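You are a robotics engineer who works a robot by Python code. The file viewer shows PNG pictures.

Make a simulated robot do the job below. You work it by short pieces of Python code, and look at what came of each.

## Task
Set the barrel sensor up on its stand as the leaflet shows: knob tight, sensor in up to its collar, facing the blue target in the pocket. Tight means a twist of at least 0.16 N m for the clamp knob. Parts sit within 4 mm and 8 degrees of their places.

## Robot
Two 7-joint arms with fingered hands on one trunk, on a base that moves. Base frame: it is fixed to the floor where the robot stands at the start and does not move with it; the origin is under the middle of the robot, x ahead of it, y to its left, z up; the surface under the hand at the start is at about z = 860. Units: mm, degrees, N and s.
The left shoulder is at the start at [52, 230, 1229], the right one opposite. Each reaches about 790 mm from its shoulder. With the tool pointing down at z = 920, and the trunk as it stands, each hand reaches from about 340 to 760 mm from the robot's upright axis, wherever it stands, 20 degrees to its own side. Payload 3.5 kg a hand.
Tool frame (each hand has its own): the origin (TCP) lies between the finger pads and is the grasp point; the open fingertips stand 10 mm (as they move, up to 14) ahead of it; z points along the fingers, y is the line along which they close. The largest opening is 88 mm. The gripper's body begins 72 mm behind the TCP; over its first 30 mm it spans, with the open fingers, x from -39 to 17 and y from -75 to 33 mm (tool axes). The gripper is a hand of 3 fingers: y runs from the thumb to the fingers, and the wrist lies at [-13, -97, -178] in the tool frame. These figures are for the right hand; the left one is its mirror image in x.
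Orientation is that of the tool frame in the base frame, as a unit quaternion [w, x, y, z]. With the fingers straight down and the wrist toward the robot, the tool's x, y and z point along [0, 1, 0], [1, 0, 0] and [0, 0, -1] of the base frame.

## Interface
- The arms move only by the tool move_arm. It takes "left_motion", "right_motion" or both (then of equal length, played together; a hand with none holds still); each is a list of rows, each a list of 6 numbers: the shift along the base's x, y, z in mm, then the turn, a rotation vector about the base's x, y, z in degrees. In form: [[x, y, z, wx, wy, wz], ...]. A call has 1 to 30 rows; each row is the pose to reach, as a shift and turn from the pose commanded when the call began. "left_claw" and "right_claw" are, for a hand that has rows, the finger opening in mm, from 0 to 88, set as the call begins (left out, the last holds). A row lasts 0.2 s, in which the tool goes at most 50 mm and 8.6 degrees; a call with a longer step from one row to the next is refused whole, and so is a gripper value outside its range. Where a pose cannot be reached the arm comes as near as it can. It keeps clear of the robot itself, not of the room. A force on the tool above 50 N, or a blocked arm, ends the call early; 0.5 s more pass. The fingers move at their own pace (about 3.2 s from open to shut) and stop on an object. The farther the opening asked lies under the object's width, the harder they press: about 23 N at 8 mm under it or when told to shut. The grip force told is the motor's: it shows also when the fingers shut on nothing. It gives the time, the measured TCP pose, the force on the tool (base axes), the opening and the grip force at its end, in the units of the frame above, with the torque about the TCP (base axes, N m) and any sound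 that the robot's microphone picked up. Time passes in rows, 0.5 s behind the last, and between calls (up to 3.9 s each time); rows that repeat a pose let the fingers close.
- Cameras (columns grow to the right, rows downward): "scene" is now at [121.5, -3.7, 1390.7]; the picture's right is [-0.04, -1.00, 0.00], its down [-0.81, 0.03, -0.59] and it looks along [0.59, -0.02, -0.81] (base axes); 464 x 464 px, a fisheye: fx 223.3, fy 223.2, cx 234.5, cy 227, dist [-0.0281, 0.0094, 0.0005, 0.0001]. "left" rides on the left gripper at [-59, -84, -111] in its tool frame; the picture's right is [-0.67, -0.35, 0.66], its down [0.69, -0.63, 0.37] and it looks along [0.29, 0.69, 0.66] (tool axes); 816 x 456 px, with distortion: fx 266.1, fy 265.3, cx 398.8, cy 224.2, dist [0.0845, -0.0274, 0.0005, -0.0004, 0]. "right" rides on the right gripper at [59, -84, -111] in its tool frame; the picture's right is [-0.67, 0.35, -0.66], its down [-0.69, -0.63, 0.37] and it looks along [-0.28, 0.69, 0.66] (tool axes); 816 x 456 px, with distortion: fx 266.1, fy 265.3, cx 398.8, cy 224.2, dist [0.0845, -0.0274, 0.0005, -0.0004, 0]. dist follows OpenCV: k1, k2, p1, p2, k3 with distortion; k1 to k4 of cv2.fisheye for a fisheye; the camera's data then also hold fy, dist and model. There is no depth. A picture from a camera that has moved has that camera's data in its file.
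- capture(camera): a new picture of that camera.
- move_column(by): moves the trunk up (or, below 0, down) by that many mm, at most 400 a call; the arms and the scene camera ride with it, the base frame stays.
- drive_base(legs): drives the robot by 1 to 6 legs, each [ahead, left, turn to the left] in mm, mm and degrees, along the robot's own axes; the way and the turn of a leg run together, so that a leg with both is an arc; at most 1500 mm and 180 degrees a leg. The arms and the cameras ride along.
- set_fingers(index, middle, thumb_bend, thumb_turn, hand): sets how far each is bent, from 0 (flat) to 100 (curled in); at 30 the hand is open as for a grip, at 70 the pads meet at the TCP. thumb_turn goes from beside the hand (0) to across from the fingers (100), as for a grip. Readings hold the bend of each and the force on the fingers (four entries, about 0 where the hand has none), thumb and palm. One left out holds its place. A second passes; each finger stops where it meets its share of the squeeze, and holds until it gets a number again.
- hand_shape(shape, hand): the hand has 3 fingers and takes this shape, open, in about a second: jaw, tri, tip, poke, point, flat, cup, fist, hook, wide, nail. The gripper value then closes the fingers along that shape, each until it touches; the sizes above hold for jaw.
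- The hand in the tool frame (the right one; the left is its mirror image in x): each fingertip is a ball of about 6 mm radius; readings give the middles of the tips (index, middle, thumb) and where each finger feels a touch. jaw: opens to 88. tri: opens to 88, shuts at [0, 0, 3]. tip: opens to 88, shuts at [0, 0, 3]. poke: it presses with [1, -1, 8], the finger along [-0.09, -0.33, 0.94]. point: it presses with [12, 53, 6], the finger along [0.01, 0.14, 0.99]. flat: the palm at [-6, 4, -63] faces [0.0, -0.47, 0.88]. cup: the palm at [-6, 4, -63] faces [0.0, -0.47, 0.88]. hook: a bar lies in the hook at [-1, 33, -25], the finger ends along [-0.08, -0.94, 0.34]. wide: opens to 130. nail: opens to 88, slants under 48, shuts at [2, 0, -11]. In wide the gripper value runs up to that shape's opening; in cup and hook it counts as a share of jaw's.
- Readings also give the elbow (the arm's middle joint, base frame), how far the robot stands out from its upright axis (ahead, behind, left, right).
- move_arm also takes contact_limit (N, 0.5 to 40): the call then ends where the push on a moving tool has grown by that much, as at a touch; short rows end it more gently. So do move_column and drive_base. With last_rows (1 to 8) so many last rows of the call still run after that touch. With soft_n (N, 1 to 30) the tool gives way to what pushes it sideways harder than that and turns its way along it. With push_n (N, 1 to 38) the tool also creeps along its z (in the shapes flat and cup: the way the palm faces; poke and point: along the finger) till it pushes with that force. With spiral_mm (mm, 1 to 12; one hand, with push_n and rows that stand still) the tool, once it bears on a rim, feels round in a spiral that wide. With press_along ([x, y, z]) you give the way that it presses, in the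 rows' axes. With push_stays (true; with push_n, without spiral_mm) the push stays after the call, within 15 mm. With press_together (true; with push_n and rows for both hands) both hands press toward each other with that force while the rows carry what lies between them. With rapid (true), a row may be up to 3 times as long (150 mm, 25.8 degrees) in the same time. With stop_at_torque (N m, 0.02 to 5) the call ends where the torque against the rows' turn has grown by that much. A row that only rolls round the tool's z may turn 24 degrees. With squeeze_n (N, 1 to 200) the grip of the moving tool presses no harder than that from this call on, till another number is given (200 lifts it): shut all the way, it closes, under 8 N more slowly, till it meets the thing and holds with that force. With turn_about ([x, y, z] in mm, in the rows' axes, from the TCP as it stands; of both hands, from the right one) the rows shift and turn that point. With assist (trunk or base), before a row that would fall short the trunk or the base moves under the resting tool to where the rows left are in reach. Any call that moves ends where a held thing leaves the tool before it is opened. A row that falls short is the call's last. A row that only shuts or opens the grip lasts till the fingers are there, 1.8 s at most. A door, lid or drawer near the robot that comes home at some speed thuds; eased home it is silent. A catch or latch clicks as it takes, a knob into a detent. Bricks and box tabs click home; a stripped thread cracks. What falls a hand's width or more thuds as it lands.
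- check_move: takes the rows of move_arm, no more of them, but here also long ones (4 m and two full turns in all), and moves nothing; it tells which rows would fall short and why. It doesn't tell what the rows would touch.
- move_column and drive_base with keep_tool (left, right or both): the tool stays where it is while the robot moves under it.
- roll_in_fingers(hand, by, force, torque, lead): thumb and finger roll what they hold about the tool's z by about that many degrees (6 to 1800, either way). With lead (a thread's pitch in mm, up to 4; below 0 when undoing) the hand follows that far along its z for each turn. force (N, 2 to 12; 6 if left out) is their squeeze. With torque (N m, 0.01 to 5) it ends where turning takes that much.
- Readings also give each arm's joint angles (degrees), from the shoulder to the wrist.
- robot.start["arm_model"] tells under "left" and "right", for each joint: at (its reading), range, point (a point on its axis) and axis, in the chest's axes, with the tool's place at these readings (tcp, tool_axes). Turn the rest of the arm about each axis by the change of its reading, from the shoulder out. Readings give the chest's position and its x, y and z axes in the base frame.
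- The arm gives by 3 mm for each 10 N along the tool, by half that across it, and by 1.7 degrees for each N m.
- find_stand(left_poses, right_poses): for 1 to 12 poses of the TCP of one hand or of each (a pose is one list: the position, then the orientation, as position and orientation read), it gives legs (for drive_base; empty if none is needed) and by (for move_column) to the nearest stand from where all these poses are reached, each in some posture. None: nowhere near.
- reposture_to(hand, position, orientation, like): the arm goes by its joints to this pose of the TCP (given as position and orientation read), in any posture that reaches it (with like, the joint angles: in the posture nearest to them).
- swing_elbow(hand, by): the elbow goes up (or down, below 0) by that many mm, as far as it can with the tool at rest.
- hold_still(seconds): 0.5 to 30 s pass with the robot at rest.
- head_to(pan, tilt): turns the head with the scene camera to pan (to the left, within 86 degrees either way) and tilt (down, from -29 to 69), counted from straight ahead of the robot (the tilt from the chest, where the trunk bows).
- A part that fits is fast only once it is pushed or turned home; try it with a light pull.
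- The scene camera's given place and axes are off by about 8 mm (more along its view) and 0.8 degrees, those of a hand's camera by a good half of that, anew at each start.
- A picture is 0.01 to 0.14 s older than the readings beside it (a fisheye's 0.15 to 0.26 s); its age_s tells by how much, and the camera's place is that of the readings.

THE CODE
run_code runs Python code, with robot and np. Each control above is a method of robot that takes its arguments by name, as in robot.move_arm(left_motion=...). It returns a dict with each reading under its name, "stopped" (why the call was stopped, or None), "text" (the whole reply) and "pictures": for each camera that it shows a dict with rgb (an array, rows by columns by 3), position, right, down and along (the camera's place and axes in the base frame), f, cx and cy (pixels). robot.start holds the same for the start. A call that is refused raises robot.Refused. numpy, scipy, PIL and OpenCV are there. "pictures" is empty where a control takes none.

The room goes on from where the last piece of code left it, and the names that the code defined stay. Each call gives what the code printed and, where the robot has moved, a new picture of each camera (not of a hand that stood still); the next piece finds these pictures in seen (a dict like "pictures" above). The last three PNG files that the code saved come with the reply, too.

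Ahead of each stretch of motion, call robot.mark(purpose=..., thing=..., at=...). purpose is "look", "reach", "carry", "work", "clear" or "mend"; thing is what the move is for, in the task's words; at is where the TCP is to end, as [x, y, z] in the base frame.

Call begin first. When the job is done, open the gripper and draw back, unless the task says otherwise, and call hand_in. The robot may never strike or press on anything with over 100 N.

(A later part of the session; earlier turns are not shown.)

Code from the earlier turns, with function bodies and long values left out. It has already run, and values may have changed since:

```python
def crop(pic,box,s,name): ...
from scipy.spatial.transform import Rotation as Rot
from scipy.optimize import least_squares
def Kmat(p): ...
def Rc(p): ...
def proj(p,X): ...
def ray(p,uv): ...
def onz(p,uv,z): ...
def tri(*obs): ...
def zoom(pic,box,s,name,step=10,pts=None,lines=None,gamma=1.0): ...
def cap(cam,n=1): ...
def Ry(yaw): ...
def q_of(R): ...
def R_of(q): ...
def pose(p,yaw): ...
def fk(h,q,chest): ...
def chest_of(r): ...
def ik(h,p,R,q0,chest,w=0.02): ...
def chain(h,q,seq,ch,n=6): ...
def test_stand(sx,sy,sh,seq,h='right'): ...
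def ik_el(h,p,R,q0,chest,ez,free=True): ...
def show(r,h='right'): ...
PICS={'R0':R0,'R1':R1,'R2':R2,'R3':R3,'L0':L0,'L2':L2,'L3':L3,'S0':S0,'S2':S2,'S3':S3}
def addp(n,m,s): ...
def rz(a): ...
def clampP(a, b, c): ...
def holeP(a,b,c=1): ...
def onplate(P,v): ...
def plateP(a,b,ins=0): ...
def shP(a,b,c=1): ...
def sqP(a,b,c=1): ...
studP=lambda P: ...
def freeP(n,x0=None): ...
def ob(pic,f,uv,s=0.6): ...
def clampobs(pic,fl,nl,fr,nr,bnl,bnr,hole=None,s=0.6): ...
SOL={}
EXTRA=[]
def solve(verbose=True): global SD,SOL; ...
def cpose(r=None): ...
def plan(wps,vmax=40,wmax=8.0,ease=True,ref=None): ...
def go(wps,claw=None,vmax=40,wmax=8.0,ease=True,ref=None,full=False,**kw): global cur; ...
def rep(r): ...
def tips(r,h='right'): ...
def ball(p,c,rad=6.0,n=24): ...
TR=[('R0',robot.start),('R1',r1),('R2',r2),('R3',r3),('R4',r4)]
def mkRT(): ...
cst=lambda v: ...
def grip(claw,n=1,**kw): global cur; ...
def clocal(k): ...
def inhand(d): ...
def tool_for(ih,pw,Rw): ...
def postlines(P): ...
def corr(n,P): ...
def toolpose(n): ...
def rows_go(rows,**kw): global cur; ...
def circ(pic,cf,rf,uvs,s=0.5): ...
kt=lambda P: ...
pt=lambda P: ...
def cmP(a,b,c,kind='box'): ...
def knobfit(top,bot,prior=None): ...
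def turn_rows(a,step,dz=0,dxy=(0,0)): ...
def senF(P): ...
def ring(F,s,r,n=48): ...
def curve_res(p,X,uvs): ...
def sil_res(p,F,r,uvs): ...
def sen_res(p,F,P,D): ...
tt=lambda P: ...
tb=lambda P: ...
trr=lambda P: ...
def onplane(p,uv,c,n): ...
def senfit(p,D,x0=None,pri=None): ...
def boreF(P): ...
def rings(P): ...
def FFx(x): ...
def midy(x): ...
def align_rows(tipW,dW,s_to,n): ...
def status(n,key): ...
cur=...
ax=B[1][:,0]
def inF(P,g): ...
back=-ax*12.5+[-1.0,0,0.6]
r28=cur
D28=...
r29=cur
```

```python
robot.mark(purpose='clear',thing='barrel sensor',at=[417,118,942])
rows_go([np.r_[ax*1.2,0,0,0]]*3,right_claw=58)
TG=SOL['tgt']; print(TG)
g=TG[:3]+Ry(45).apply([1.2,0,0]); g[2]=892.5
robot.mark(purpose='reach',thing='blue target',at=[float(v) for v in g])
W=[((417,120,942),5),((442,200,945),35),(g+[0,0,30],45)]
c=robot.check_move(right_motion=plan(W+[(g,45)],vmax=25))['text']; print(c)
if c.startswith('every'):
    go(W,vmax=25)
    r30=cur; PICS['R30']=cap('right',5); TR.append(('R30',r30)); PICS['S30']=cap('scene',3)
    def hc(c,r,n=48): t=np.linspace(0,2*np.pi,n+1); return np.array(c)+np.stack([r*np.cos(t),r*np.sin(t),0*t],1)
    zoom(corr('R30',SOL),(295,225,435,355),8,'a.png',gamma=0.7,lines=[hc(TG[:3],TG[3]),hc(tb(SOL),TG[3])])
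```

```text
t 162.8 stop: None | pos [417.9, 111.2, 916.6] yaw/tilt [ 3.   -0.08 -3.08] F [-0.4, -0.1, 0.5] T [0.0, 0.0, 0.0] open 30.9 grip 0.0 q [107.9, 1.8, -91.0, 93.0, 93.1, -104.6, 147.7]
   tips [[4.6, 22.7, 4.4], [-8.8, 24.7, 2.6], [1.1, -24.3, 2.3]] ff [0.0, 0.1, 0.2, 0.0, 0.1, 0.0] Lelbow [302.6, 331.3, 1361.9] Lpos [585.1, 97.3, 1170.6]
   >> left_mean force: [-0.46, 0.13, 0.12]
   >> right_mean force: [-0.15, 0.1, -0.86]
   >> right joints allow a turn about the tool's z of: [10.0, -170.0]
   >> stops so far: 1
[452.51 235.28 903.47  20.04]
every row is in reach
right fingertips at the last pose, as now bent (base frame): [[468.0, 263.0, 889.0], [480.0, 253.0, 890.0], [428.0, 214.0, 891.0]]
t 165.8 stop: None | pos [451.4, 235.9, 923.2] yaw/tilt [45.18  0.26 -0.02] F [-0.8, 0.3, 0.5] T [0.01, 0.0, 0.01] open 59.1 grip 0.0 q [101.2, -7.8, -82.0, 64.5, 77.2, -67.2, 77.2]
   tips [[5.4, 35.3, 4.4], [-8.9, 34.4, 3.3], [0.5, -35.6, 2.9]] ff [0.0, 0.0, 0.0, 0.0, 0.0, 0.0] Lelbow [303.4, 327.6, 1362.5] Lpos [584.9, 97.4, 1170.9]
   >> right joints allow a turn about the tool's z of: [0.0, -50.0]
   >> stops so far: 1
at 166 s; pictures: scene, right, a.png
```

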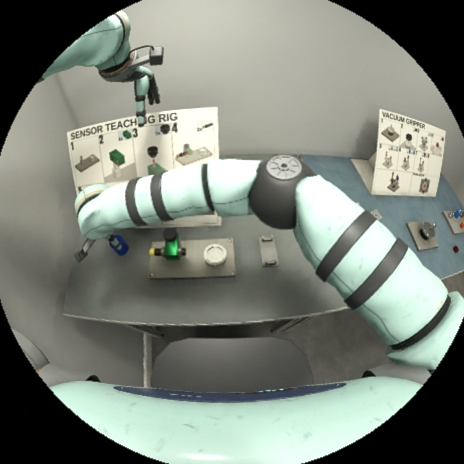

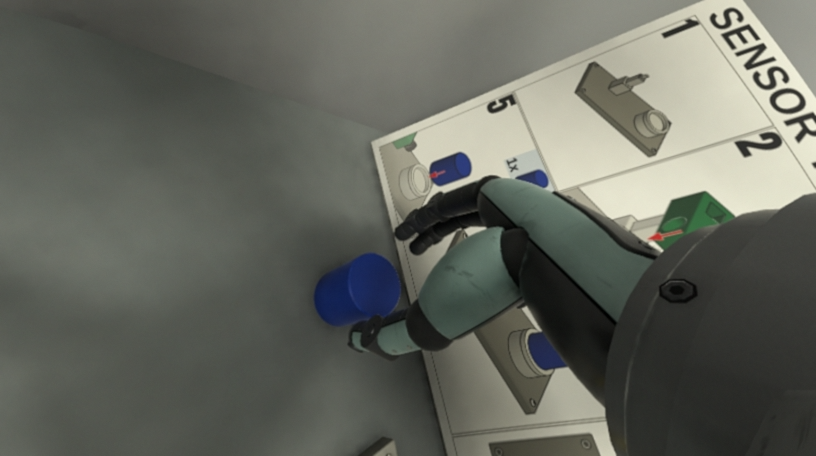

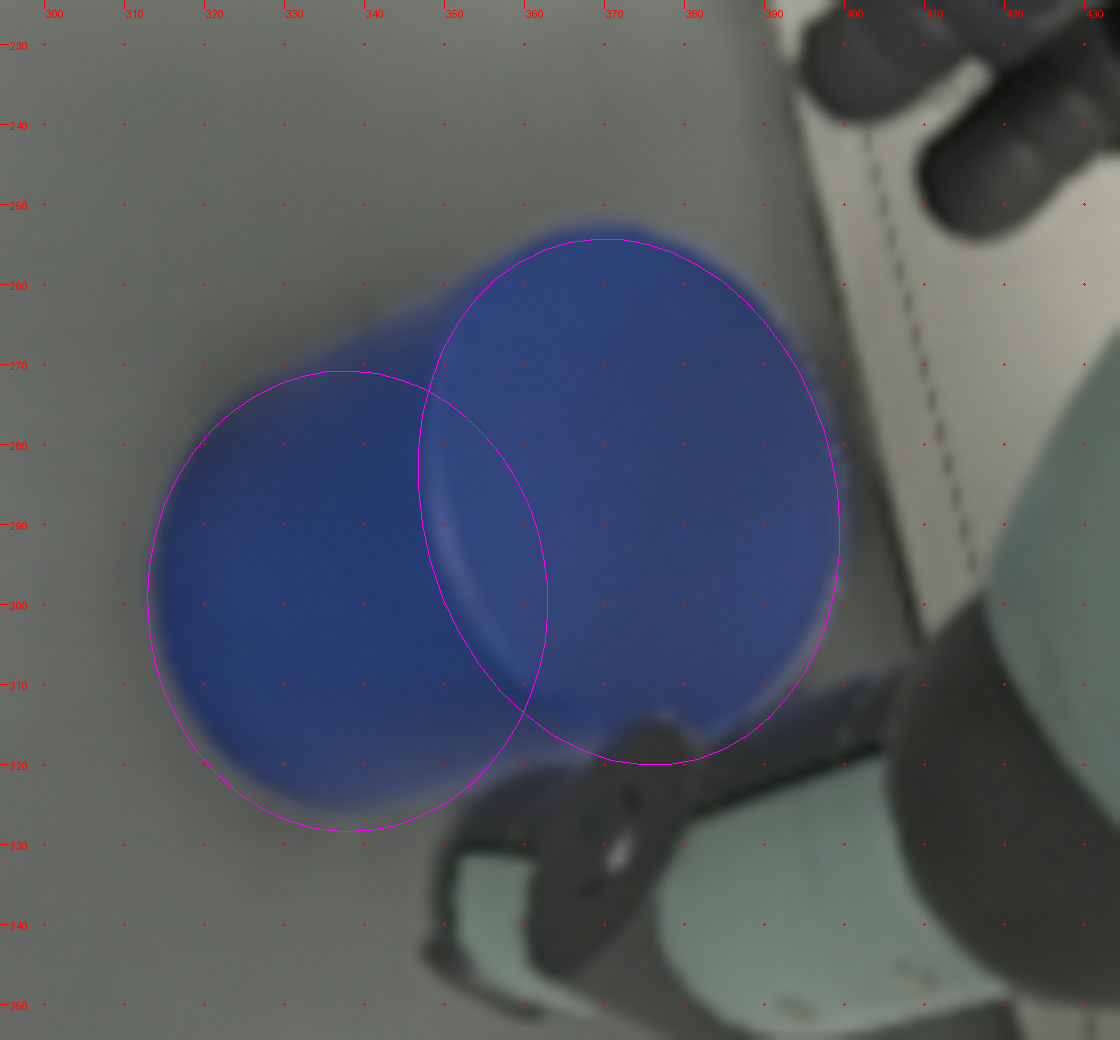

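```python
ref=(toolpose('R30')[0] if 'nR30' in SOL else (lambda a,b:(a['position']-Rot.from_matrix(Rc(a)@Rc(b).T).apply(b['position'])))(corr('R30',SOL),corr('RT',SOL)),cpose()[1]); print(ref[0])
go([(g+[0.5,1.6,0],45)],vmax=14,ref=ref)
grip(24,2)
r31=cur; PICS['R31']=cap('right',5); TR.append(('R31',r31))
zoom(PICS['R31'],(320,215,450,345),8,'a.png',gamma=0.6)
```

```text
[450.8  236.88 923.23]
t 167.0 stop: None | pos [452.1, 237.3, 891.3] yaw/tilt [45.08 -0.11 -0.04] F [-0.5, 0.1, 1.3] T [0.03, 0.0, -0.02] open 59.1 grip 0.1 q [98.5, -9.8, -84.5, 62.0, 73.6, -64.3, 77.1]
   tips [[5.4, 35.3, 4.4], [-8.9, 34.4, 3.3], [0.5, -35.6, 2.9]] ff [0.0, 0.1, 0.0, 0.0, 0.0, 0.0] Lelbow [306.2, 327.0, 1363.6] Lpos [585.1, 97.3, 1170.8]
   >> right joints allow a turn about the tool's z of: [0.0, -50.0]
   >> stops so far: 1
t 168.7 stop: None | pos [452.2, 237.3, 891.3] yaw/tilt [44.97 -0.15  0.06] F [0.3, 0.0, 0.2] T [-0.01, 0.0, 0.02] open 28.8 grip 17.2 q [98.5, -9.8, -84.6, 62.1, 73.6, -64.2, 77.2]
   tips [[4.5, 21.1, 2.7], [-9.7, 20.8, 3.0], [-0.4, -23.1, 1.5]] ff [11.8, 8.0, 0.0, 0.1, 19.3, 0.0] Lelbow [306.2, 327.0, 1363.6] Lpos [585.1, 97.3, 1170.7]
   >> left_mean force: [0.03, 0.02, 0.04]
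   >> right_mean force: [-0.12, 0.09, -0.24]
   >> right_touch: [[4.2, 18.7, 2.9], [-8.6, 17.9, 2.5], [-0.1, -20.0, 2.7]]
   >> right joints allow a turn about the tool's z of: [0.0, -50.0]
   >> stops so far: 1
at 169 s; pictures: scene, right, a.png
```

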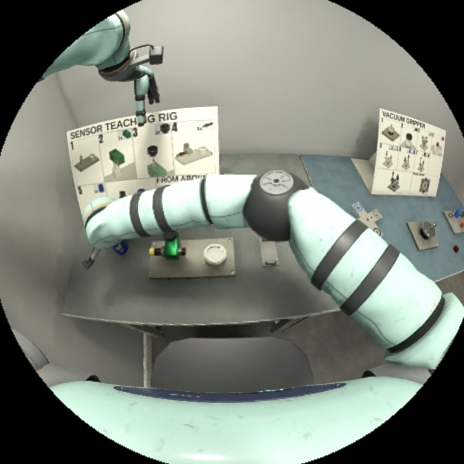

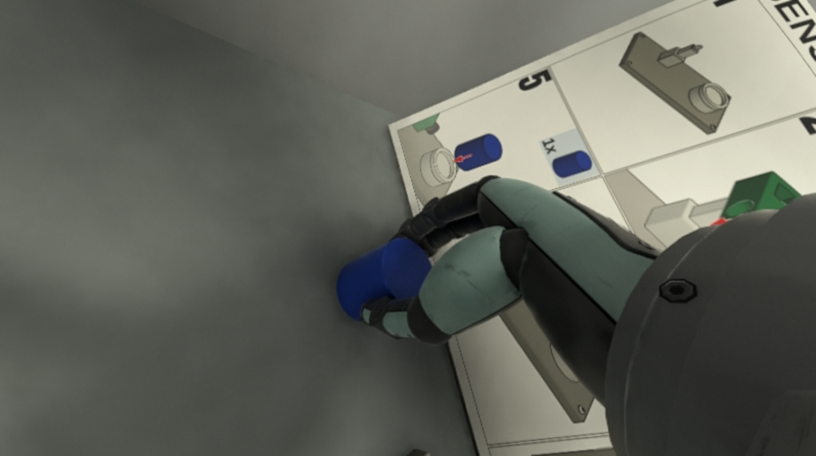

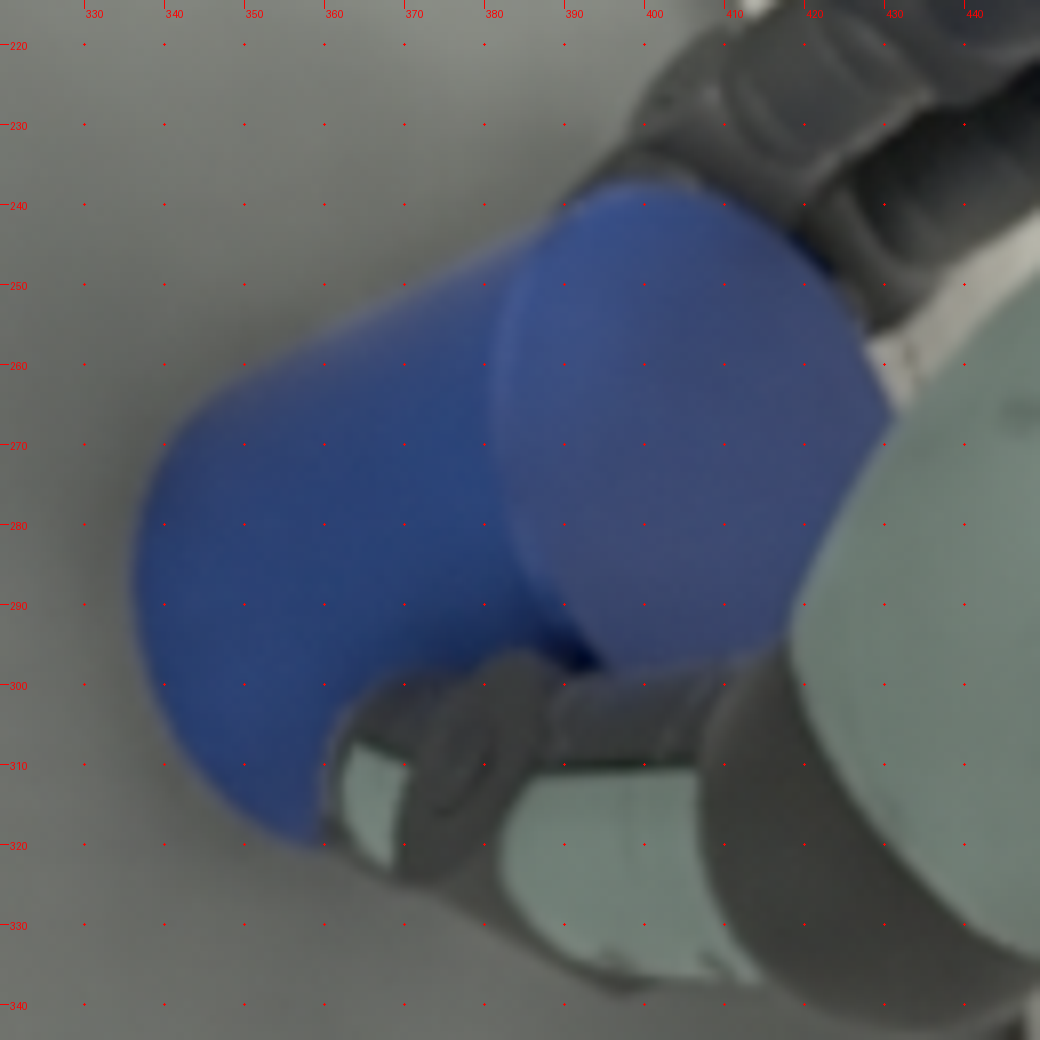

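```python
PK=SOL['pocket_top']; h=PK+Ry(70).apply([1.0,0.6,0])+[0,0,30.3+7]
W=[((448,228,935),45),((428,150,992),50),((415,60,996),60),((419,-14,968),68),(h,70)]
c=robot.check_move(right_motion=plan(W,vmax=34))['text']; print(c)
if c.startswith('every'):
    robot.mark(purpose='carry',thing='blue target',at=[float(h[0]),float(h[1]),921])
    go(W,vmax=34,claw=20)
    r32=cur; PICS['R32']=cap('right',6); TR.append(('R32',r32)); PICS['S32']=cap('scene',3)
    zoom(PICS['R32'],(320,215,450,345),8,'a.png',gamma=0.6)
    zoom(PICS['R32'],(285,130,485,360),5.5,'b.png',gamma=0.8)
```

```text
every row is in reach
right fingertips at the last pose, as now bent (base frame): [[422.0, 1.0, 931.0], [437.0, -4.0, 931.0], [412.0, -42.0, 931.0]]
t 172.9 stop: None | pos [420.4, -21.2, 934.0] yaw/tilt [69.85  0.09  0.13] F [-0.4, -0.5, -2.0] T [0.0, -0.01, 0.0] open 28.5 grip 23.5 q [91.6, 45.0, -85.6, 122.5, 76.4, -53.1, 52.2]
   tips [[5.8, 20.3, 3.9], [-9.7, 20.8, 3.0], [-0.4, -23.1, 1.5]] ff [13.1, 8.3, 0.1, 0.1, 21.5, 0.0] Lelbow [303.5, 330.0, 1362.9] Lpos [585.5, 95.4, 1169.8]
   >> right_touch: [[5.7, 18.5, 3.0], [-7.2, 17.7, 3.3], [-0.3, -20.1, 3.1]]
   >> right joints allow a turn about the tool's z of: [80.0, -120.0]
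   >> stops so far: 1
at 173 s; pictures: scene, right, a.png, b.png
```

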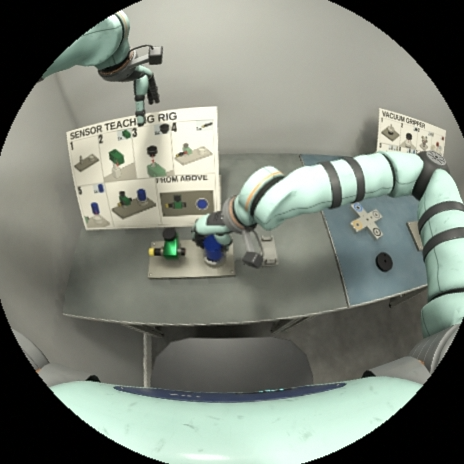

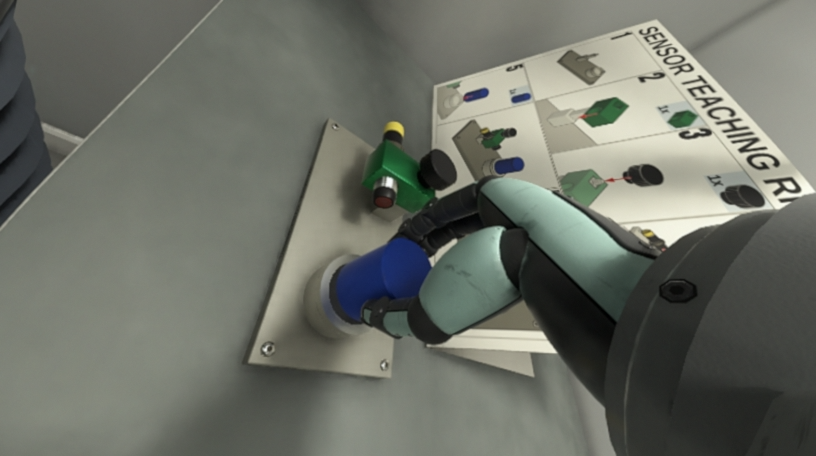

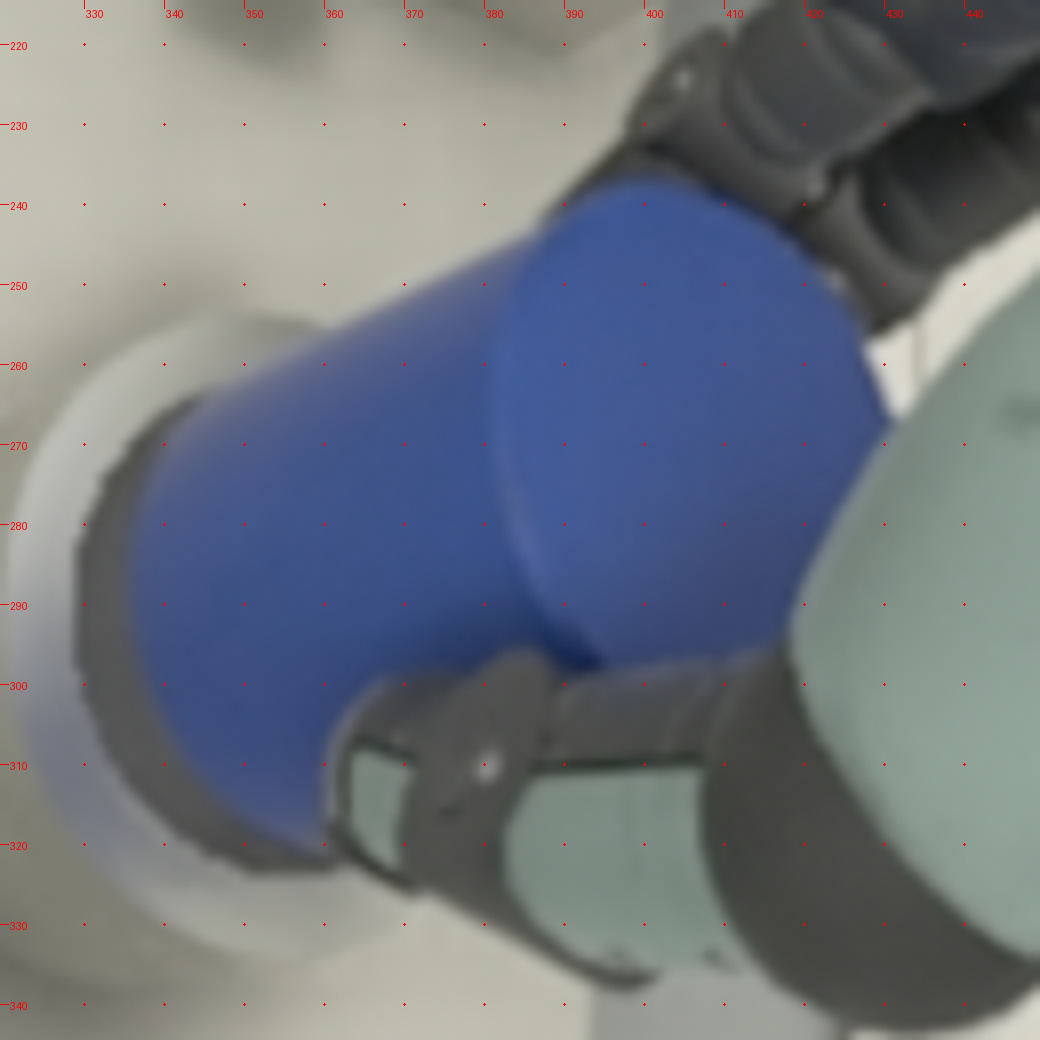

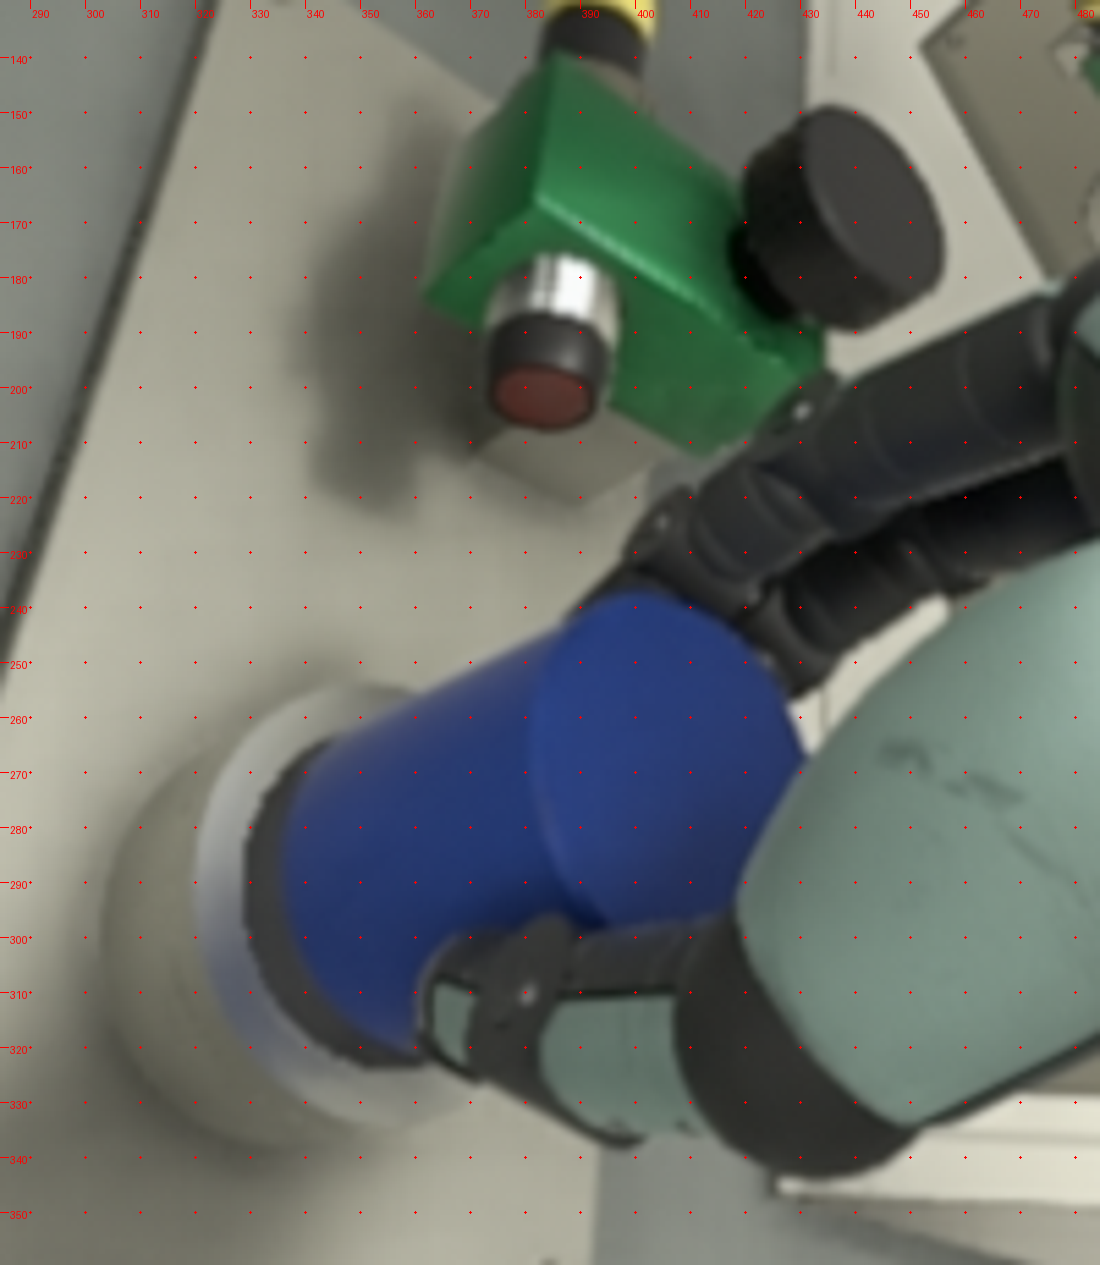

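```python
mkRT()
circ('R32',pt,lambda P:P['pkdim'][1],[(343,264.2),(336,268.8),(331,277),(328.7,288),(329.3,299),(333.5,309.5),(341,318),(351,323.3),(359,323.6)],.4)
circ('R32',pt,lambda P:P['pkdim'][0],[(347,253.7),(335,257.6),(326,267),(321,280),(320.2,295),(323.5,310),(331,323),(342,331.8),(354,335)],.5)
ob('R32',plateP(-1,-1,1),(267.7,348.7),1); ob('R32',plateP(1,-1,1),(384,365),1); ob('R32',plateP(-1,1,1),(334.7,126),1)
addp('th',[-1,-.7,30.3,0,0],[2,2,.7,.7,.7])
def thF(P): x=P['th']; return x[:3],(Rot.from_rotvec(np.radians([x[3],x[4],0]))).as_matrix()@np.array([[0,0,-1.],[0,1,0],[1,0,0]]).T
bot=[(341,267.5),(337.3,275.5),(335.7,286),(337,296),(341,306.3),(348,315.3),(356,320.3)]; top=[(400,236.3),(410,239),(419,245.5),(427,256.5),(431,266),(383.3,248),(380.4,262),(381.8,277),(386,288),(392,296.5)]
EXTRA.append(lambda P: np.r_[curve_res(corr('RT',P),ring(thF(P),0,P['tgt'][3]),bot),curve_res(corr('RT',P),ring(thF(P),P['tgt'][2]-P['tz'][0],P['tgt'][3]),top)]/0.6)
solve(False)
tp=toolpose('R32'); foot=tp[0]+tp[1].apply(SOL['th'][:3]); print(SOL['th'],SOL['tgt'],SOL['pkdim'],tp[0],'foot',foot,'pocket',SOL['pocket_top'],tp[1].apply(thF(SOL)[1][:,0]))
```

```text
[-1.05 -0.07 30.49  0.81  0.19] [452.44 235.18 903.6   20.  ] [26.   20.3   5.65] [420.18 -20.76 933.42] foot [421.09 -21.19 902.93] pocket [420.81 -21.72 895.86] [0.01 0.01 1.  ]
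at 173 s; pictures: none, as the robot has not moved
```

```python
d=(SOL['pocket_top']-foot)[:2]
zs=-np.cumsum([1.5,2,2]+[1]*11)
rows_go([[d[0],d[1],z,0,0,0] for z in zs],contact_limit=3.0)
r33=cur; PICS['R33']=cap('right',6); TR.append(('R33',r33))
zoom(PICS['R33'],(310,215,450,345),8,'a.png',gamma=0.6)
```

```text
t 175.7 stop: stopped in row 11 (right hand): the force on the tool changed by as much as was asked; the commanded pose now lies on the row's line, as far along as the tool got | pos [419.9, -20.9, 922.0] yaw/tilt [69.85  0.   -0.  ] F [0.0, -0.7, -0.5] T [-0.02, -0.03, 0.01] open 28.5 grip 23.3 q [89.9, 44.3, -86.1, 122.1, 74.2, -52.9, 52.5]
   tips [[5.8, 20.3, 3.9], [-9.7, 20.8, 3.0], [-0.4, -23.1, 1.5]] ff [12.6, 8.4, 0.1, 0.0, 22.1, 0.1] Lelbow [303.5, 330.0, 1362.9] Lpos [585.4, 95.2, 1169.9]
   >> right_touch: [[5.0, 18.4, 2.4], [-8.5, 18.3, 3.6], [-0.2, -20.3, 1.6]]
   >> right joints allow a turn about the tool's z of: [80.0, -130.0]
   >> stops so far: 1
   >> stopped in row 11 (right hand): the force on the tool changed by as much as was asked; the commanded pose now lies on the row's line, as far along as the tool got
at 176 s; pictures: scene, right, a.png
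```

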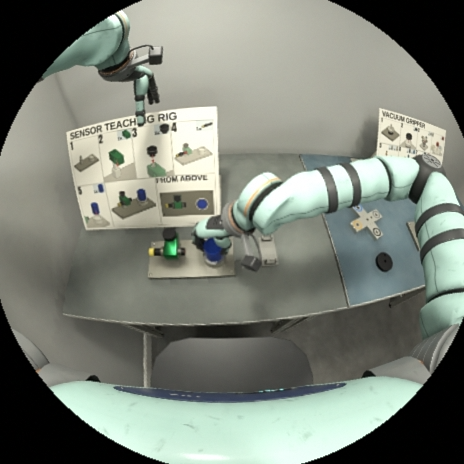

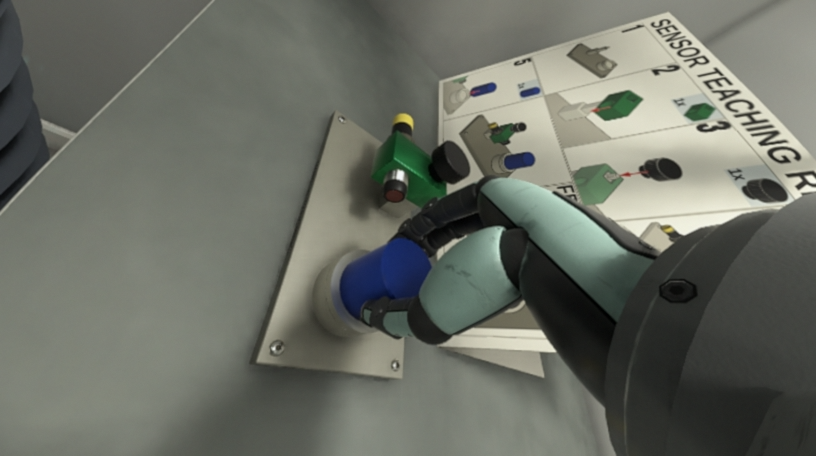

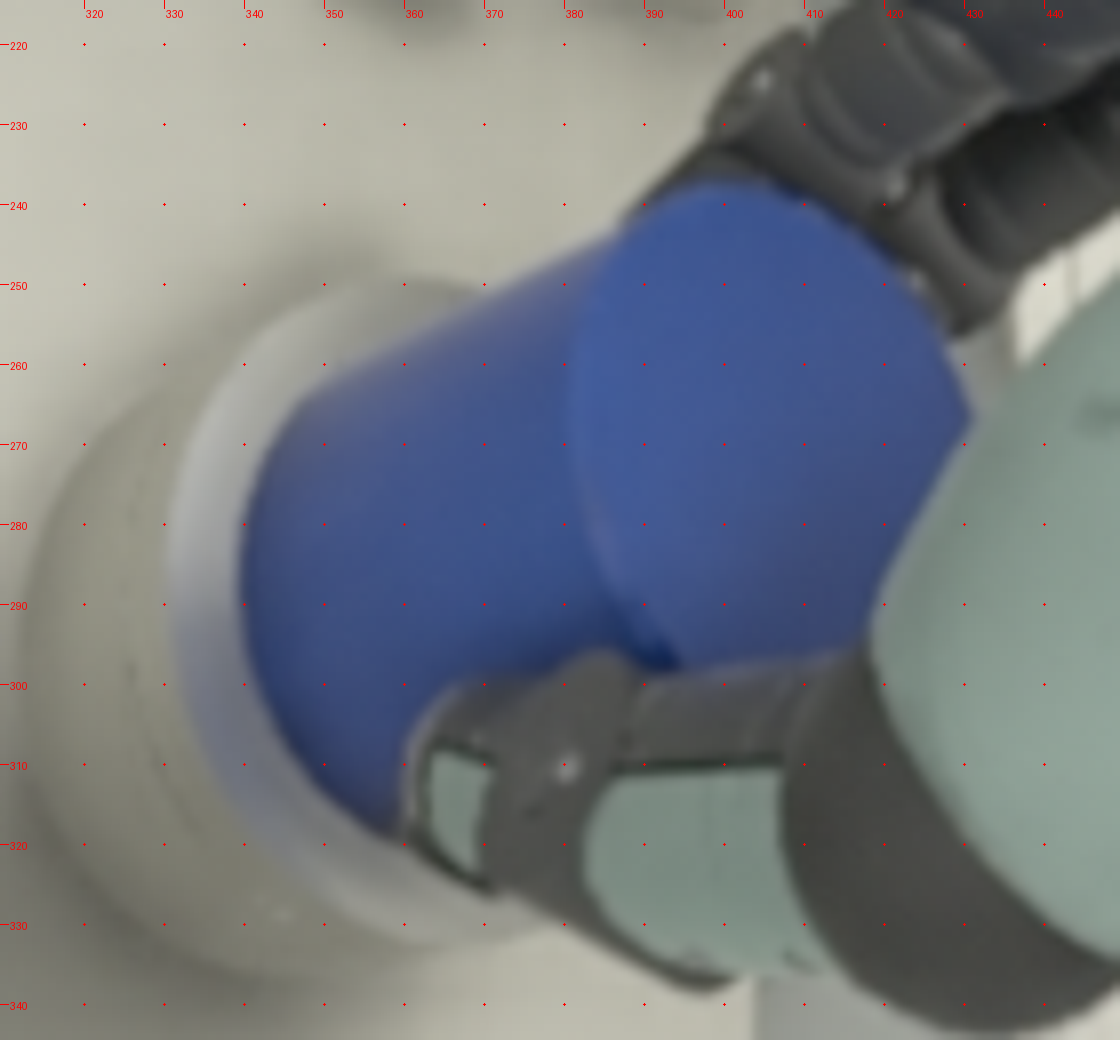

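```python
robot.mark(purpose='clear',thing='blue target',at=[395,-85,1010])
grip(58,1)
go([((419,-23,965),70),((395,-85,1010),70)],vmax=25)
r34=cur; PICS['R34']=cap('right',6); TR.append(('R34',r34)); PICS['S34']=cap('scene',6); PICS['L34']=cap('left',3)
zoom(PICS['R34'],(260,120,440,320),6,'a.png',gamma=0.7)
zoom(PICS['S34'],(135,205,245,290),11,'b.png',gamma=0.7)
zoom(PICS['R33'],(360,105,480,225),9,'c.png',gamma=0.6)
```

```text
t 177.1 stop: None | pos [420.0, -20.5, 921.6] yaw/tilt [69.85  0.   -0.  ] F [-0.5, 0.6, -0.2] T [0.0, 0.03, 0.02] open 59.8 grip 0.1 q [89.8, 44.3, -86.1, 122.0, 74.1, -52.9, 52.5]
   tips [[4.8, 34.5, 4.1], [-9.8, 34.7, 3.4], [-0.2, -35.9, 3.0]] ff [0.0, 0.0, 0.0, 0.0, 0.1, 0.1] Lelbow [303.5, 330.0, 1362.9] Lpos [585.4, 95.4, 1169.9]
   >> left_mean force: [0.05, -0.04, 0.1]
   >> right_mean force: [-0.13, -0.16, -0.19]
   >> right joints allow a turn about the tool's z of: [80.0, -130.0]
   >> stops so far: 1
t 179.0 stop: None | pos [394.5, -85.8, 1011.3] yaw/tilt [69.85 -0.13  0.09] F [-0.4, -0.2, -1.2] T [-0.03, -0.01, 0.03] open 60.3 grip 0.0 q [98.8, 63.0, -81.1, 135.7, 92.4, -53.5, 46.2]
   tips [[4.8, 34.5, 4.1], [-9.8, 34.7, 3.4], [-0.2, -35.9, 3.0]] ff [0.0, 0.0, 0.0, 0.0, 0.1, 0.0] Lelbow [303.5, 330.0, 1362.9] Lpos [585.3, 95.0, 1170.0]
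   >> right joints allow a turn about the tool's z of: [130.0, -90.0]
   >> stops so far: 1
at 179 s; pictures: scene, right, a.png, b.png, c.png
```

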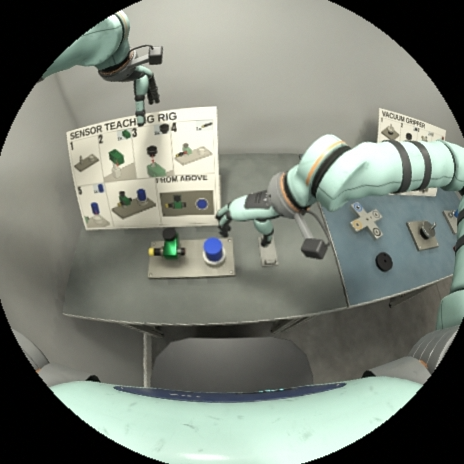

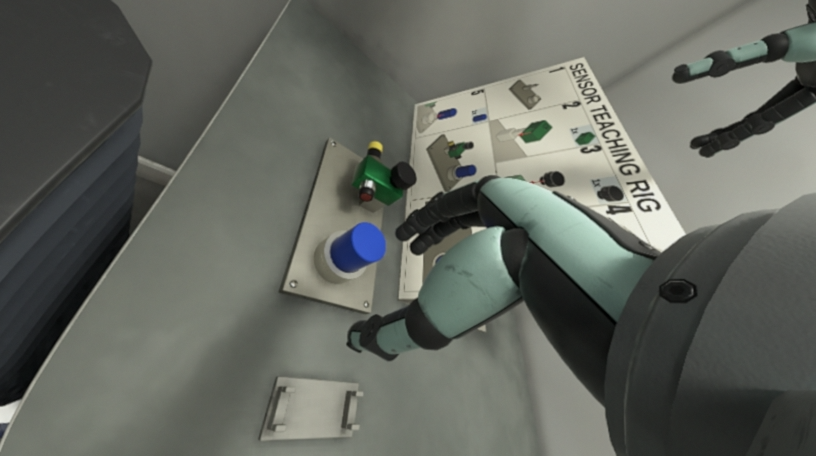

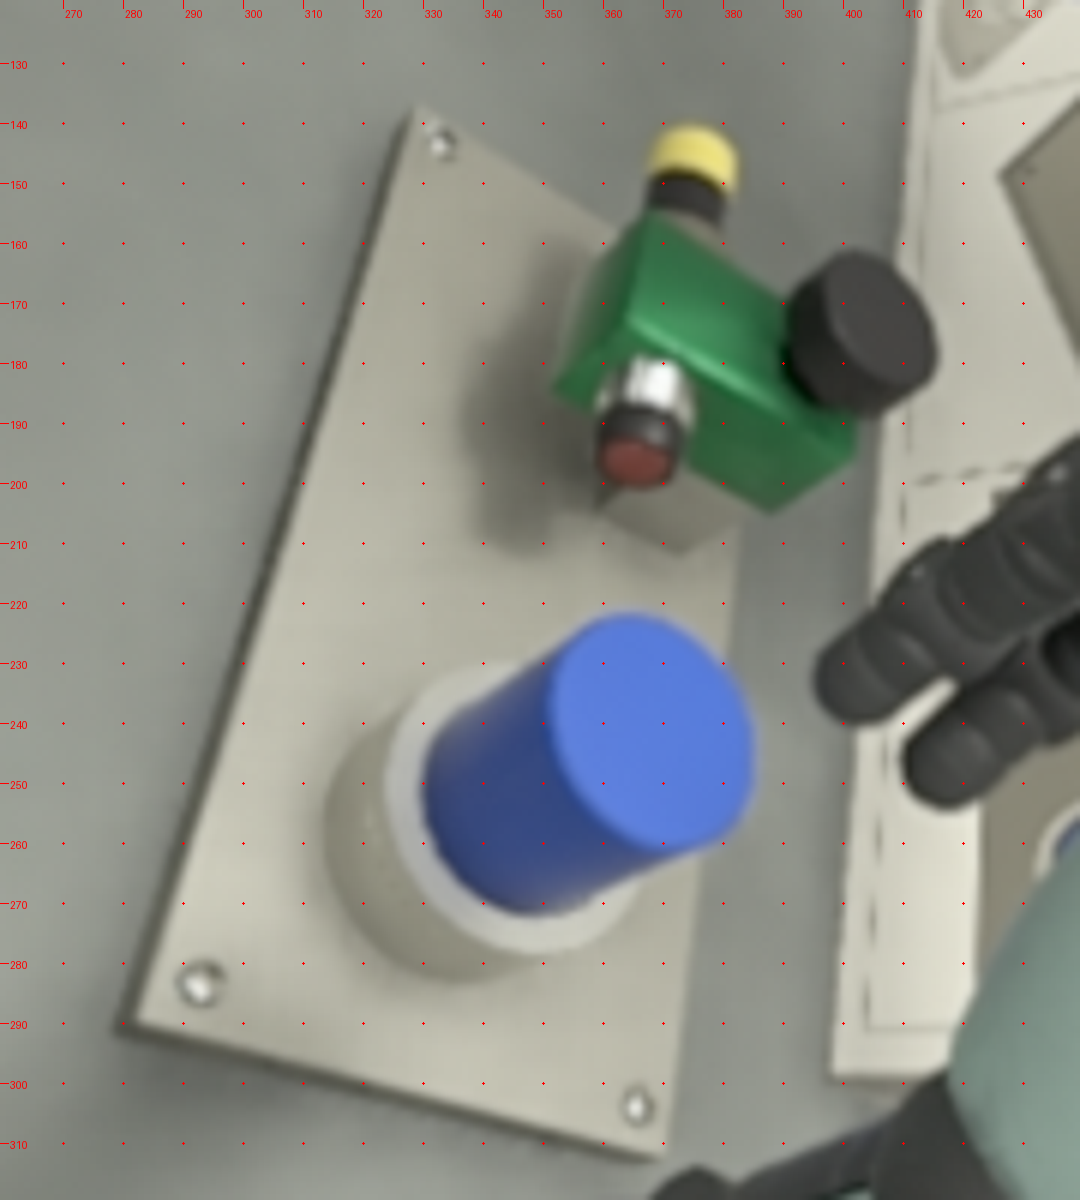

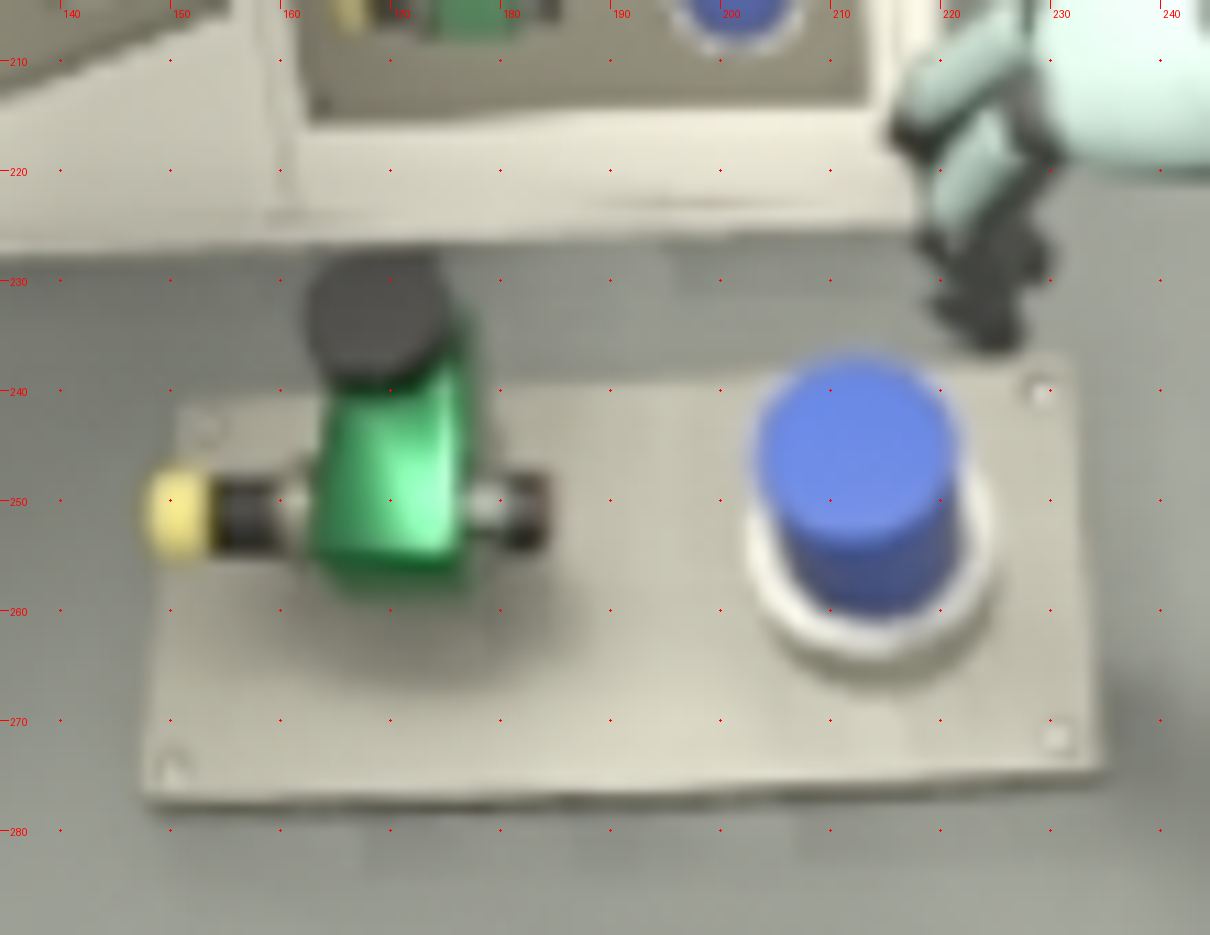

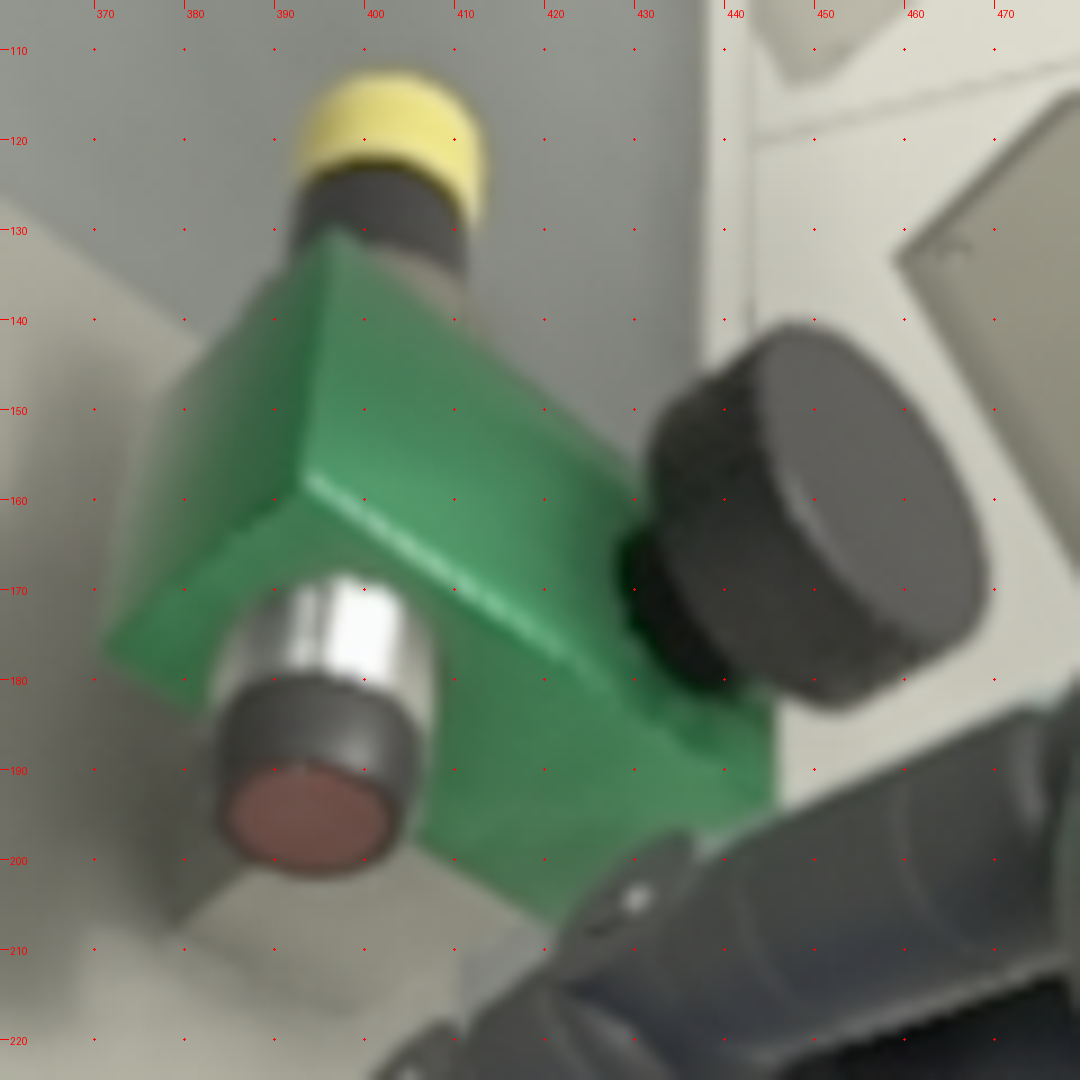

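```python
def final(x):
    P=dict(SOL); P['nR33']=x[:6]; P['nR34']=x[6:12]; P['cm']=x[12:18]; gap=x[18]; kz=x[19]; tc=x[20:23]
    a=corr('R33',P); b=corr('R34',P); o=[x[:12]/np.tile([.8,.8,.8,.15,.15,.15],2),x[12:18]/[.6,.6,.6,3,3,5]]
    for p,L in ((a,[(cmP(-1,1,1),(396.3,129.3)),(cmP(-1,-1,1),(393,157.6)),(cmP(-1,-1,0),(370,177)),(cmP(1,-1,1),(446.3,194)),(shP(-1,-1,0),(378.5,208.3)),(plateP(-1,-1,1),(276.8,347.3)),(plateP(1,-1,1),(395,365.3)),(plateP(-1,1,1),(342,119.5))]),
                (b,[(cmP(-1,1,1),(367.7,154.5)),(cmP(-1,-1,1),(364,172.7)),(cmP(-1,-1,0),(351,184.5)),(cmP(1,-1,1),(402,196)),(cmP(1,-1,0),(387.7,205.2)),(plateP(-1,-1,1),(293,283.2)),(plateP(1,-1,1),(365.8,303.7)),(plateP(-1,1,1),(333.2,143.2)),(plateP(-1,-1),(281.7,289.7)),(plateP(1,-1),(370.3,311.5))])):
        o.append(((proj(p,[f(P) for f,_ in L])-[u for _,u in L])/0.7).ravel())
    o.append(sen_res(a,inF(P,gap),P,{'tail':[(396,115),(403,112.3),(410,115.3),(413.6,122)],'yb':[(396,124),(402,122.3),(409,126)],'mb':[(388,181),(395,179.2),(402,181.3)],'tip':[(384,196),(389,201),(395,202.3),(401,200.3)]})/0.6)
    o.append(curve_res(a,hc(np.r_[studP(P)[:2],kz],15),[(448,140.2),(456,143.3),(464,153),(469.5,168),(467,175.3),(453,169.7),(446,159)])/0.6)
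    o.append(curve_res(b,hc(tc,20),[(364.5,221.3),(375,225),(383,235),(385.3,245),(382,255.5),(371,261.3),(360,256.5),(352.7,246),(351,236),(355,225.5)])/0.6)
    return np.concatenate(o)
s=least_squares(final,np.r_[np.zeros(19),949,421,-22,933],loss='soft_l1')
print('clamp offset/rot',s.x[12:18],'collar gap',s.x[18],'knob foot over clamp top',s.x[19]-20.4-cmP(0,0,1,'hole')(SOL)[2],'target top',s.x[20:23],'expected',SOL['pocket_top']+[0,0,SOL['tgt'][2]-SOL['tz'][0]-SOL['pkdim'][2]])
```

```text
clamp offset/rot [ 0.47  0.19 -0.15 -0.5  -0.88 -1.5 ] collar gap 0.9897293235998385 knob foot over clamp top 0.9924927709826079 target top [422.07 -20.17 932.67] expected [420.81 -21.72 932.83]
at 179 s; pictures: none, as the robot has not moved
```

Request:
hand_in()

```text
Handed in.
```

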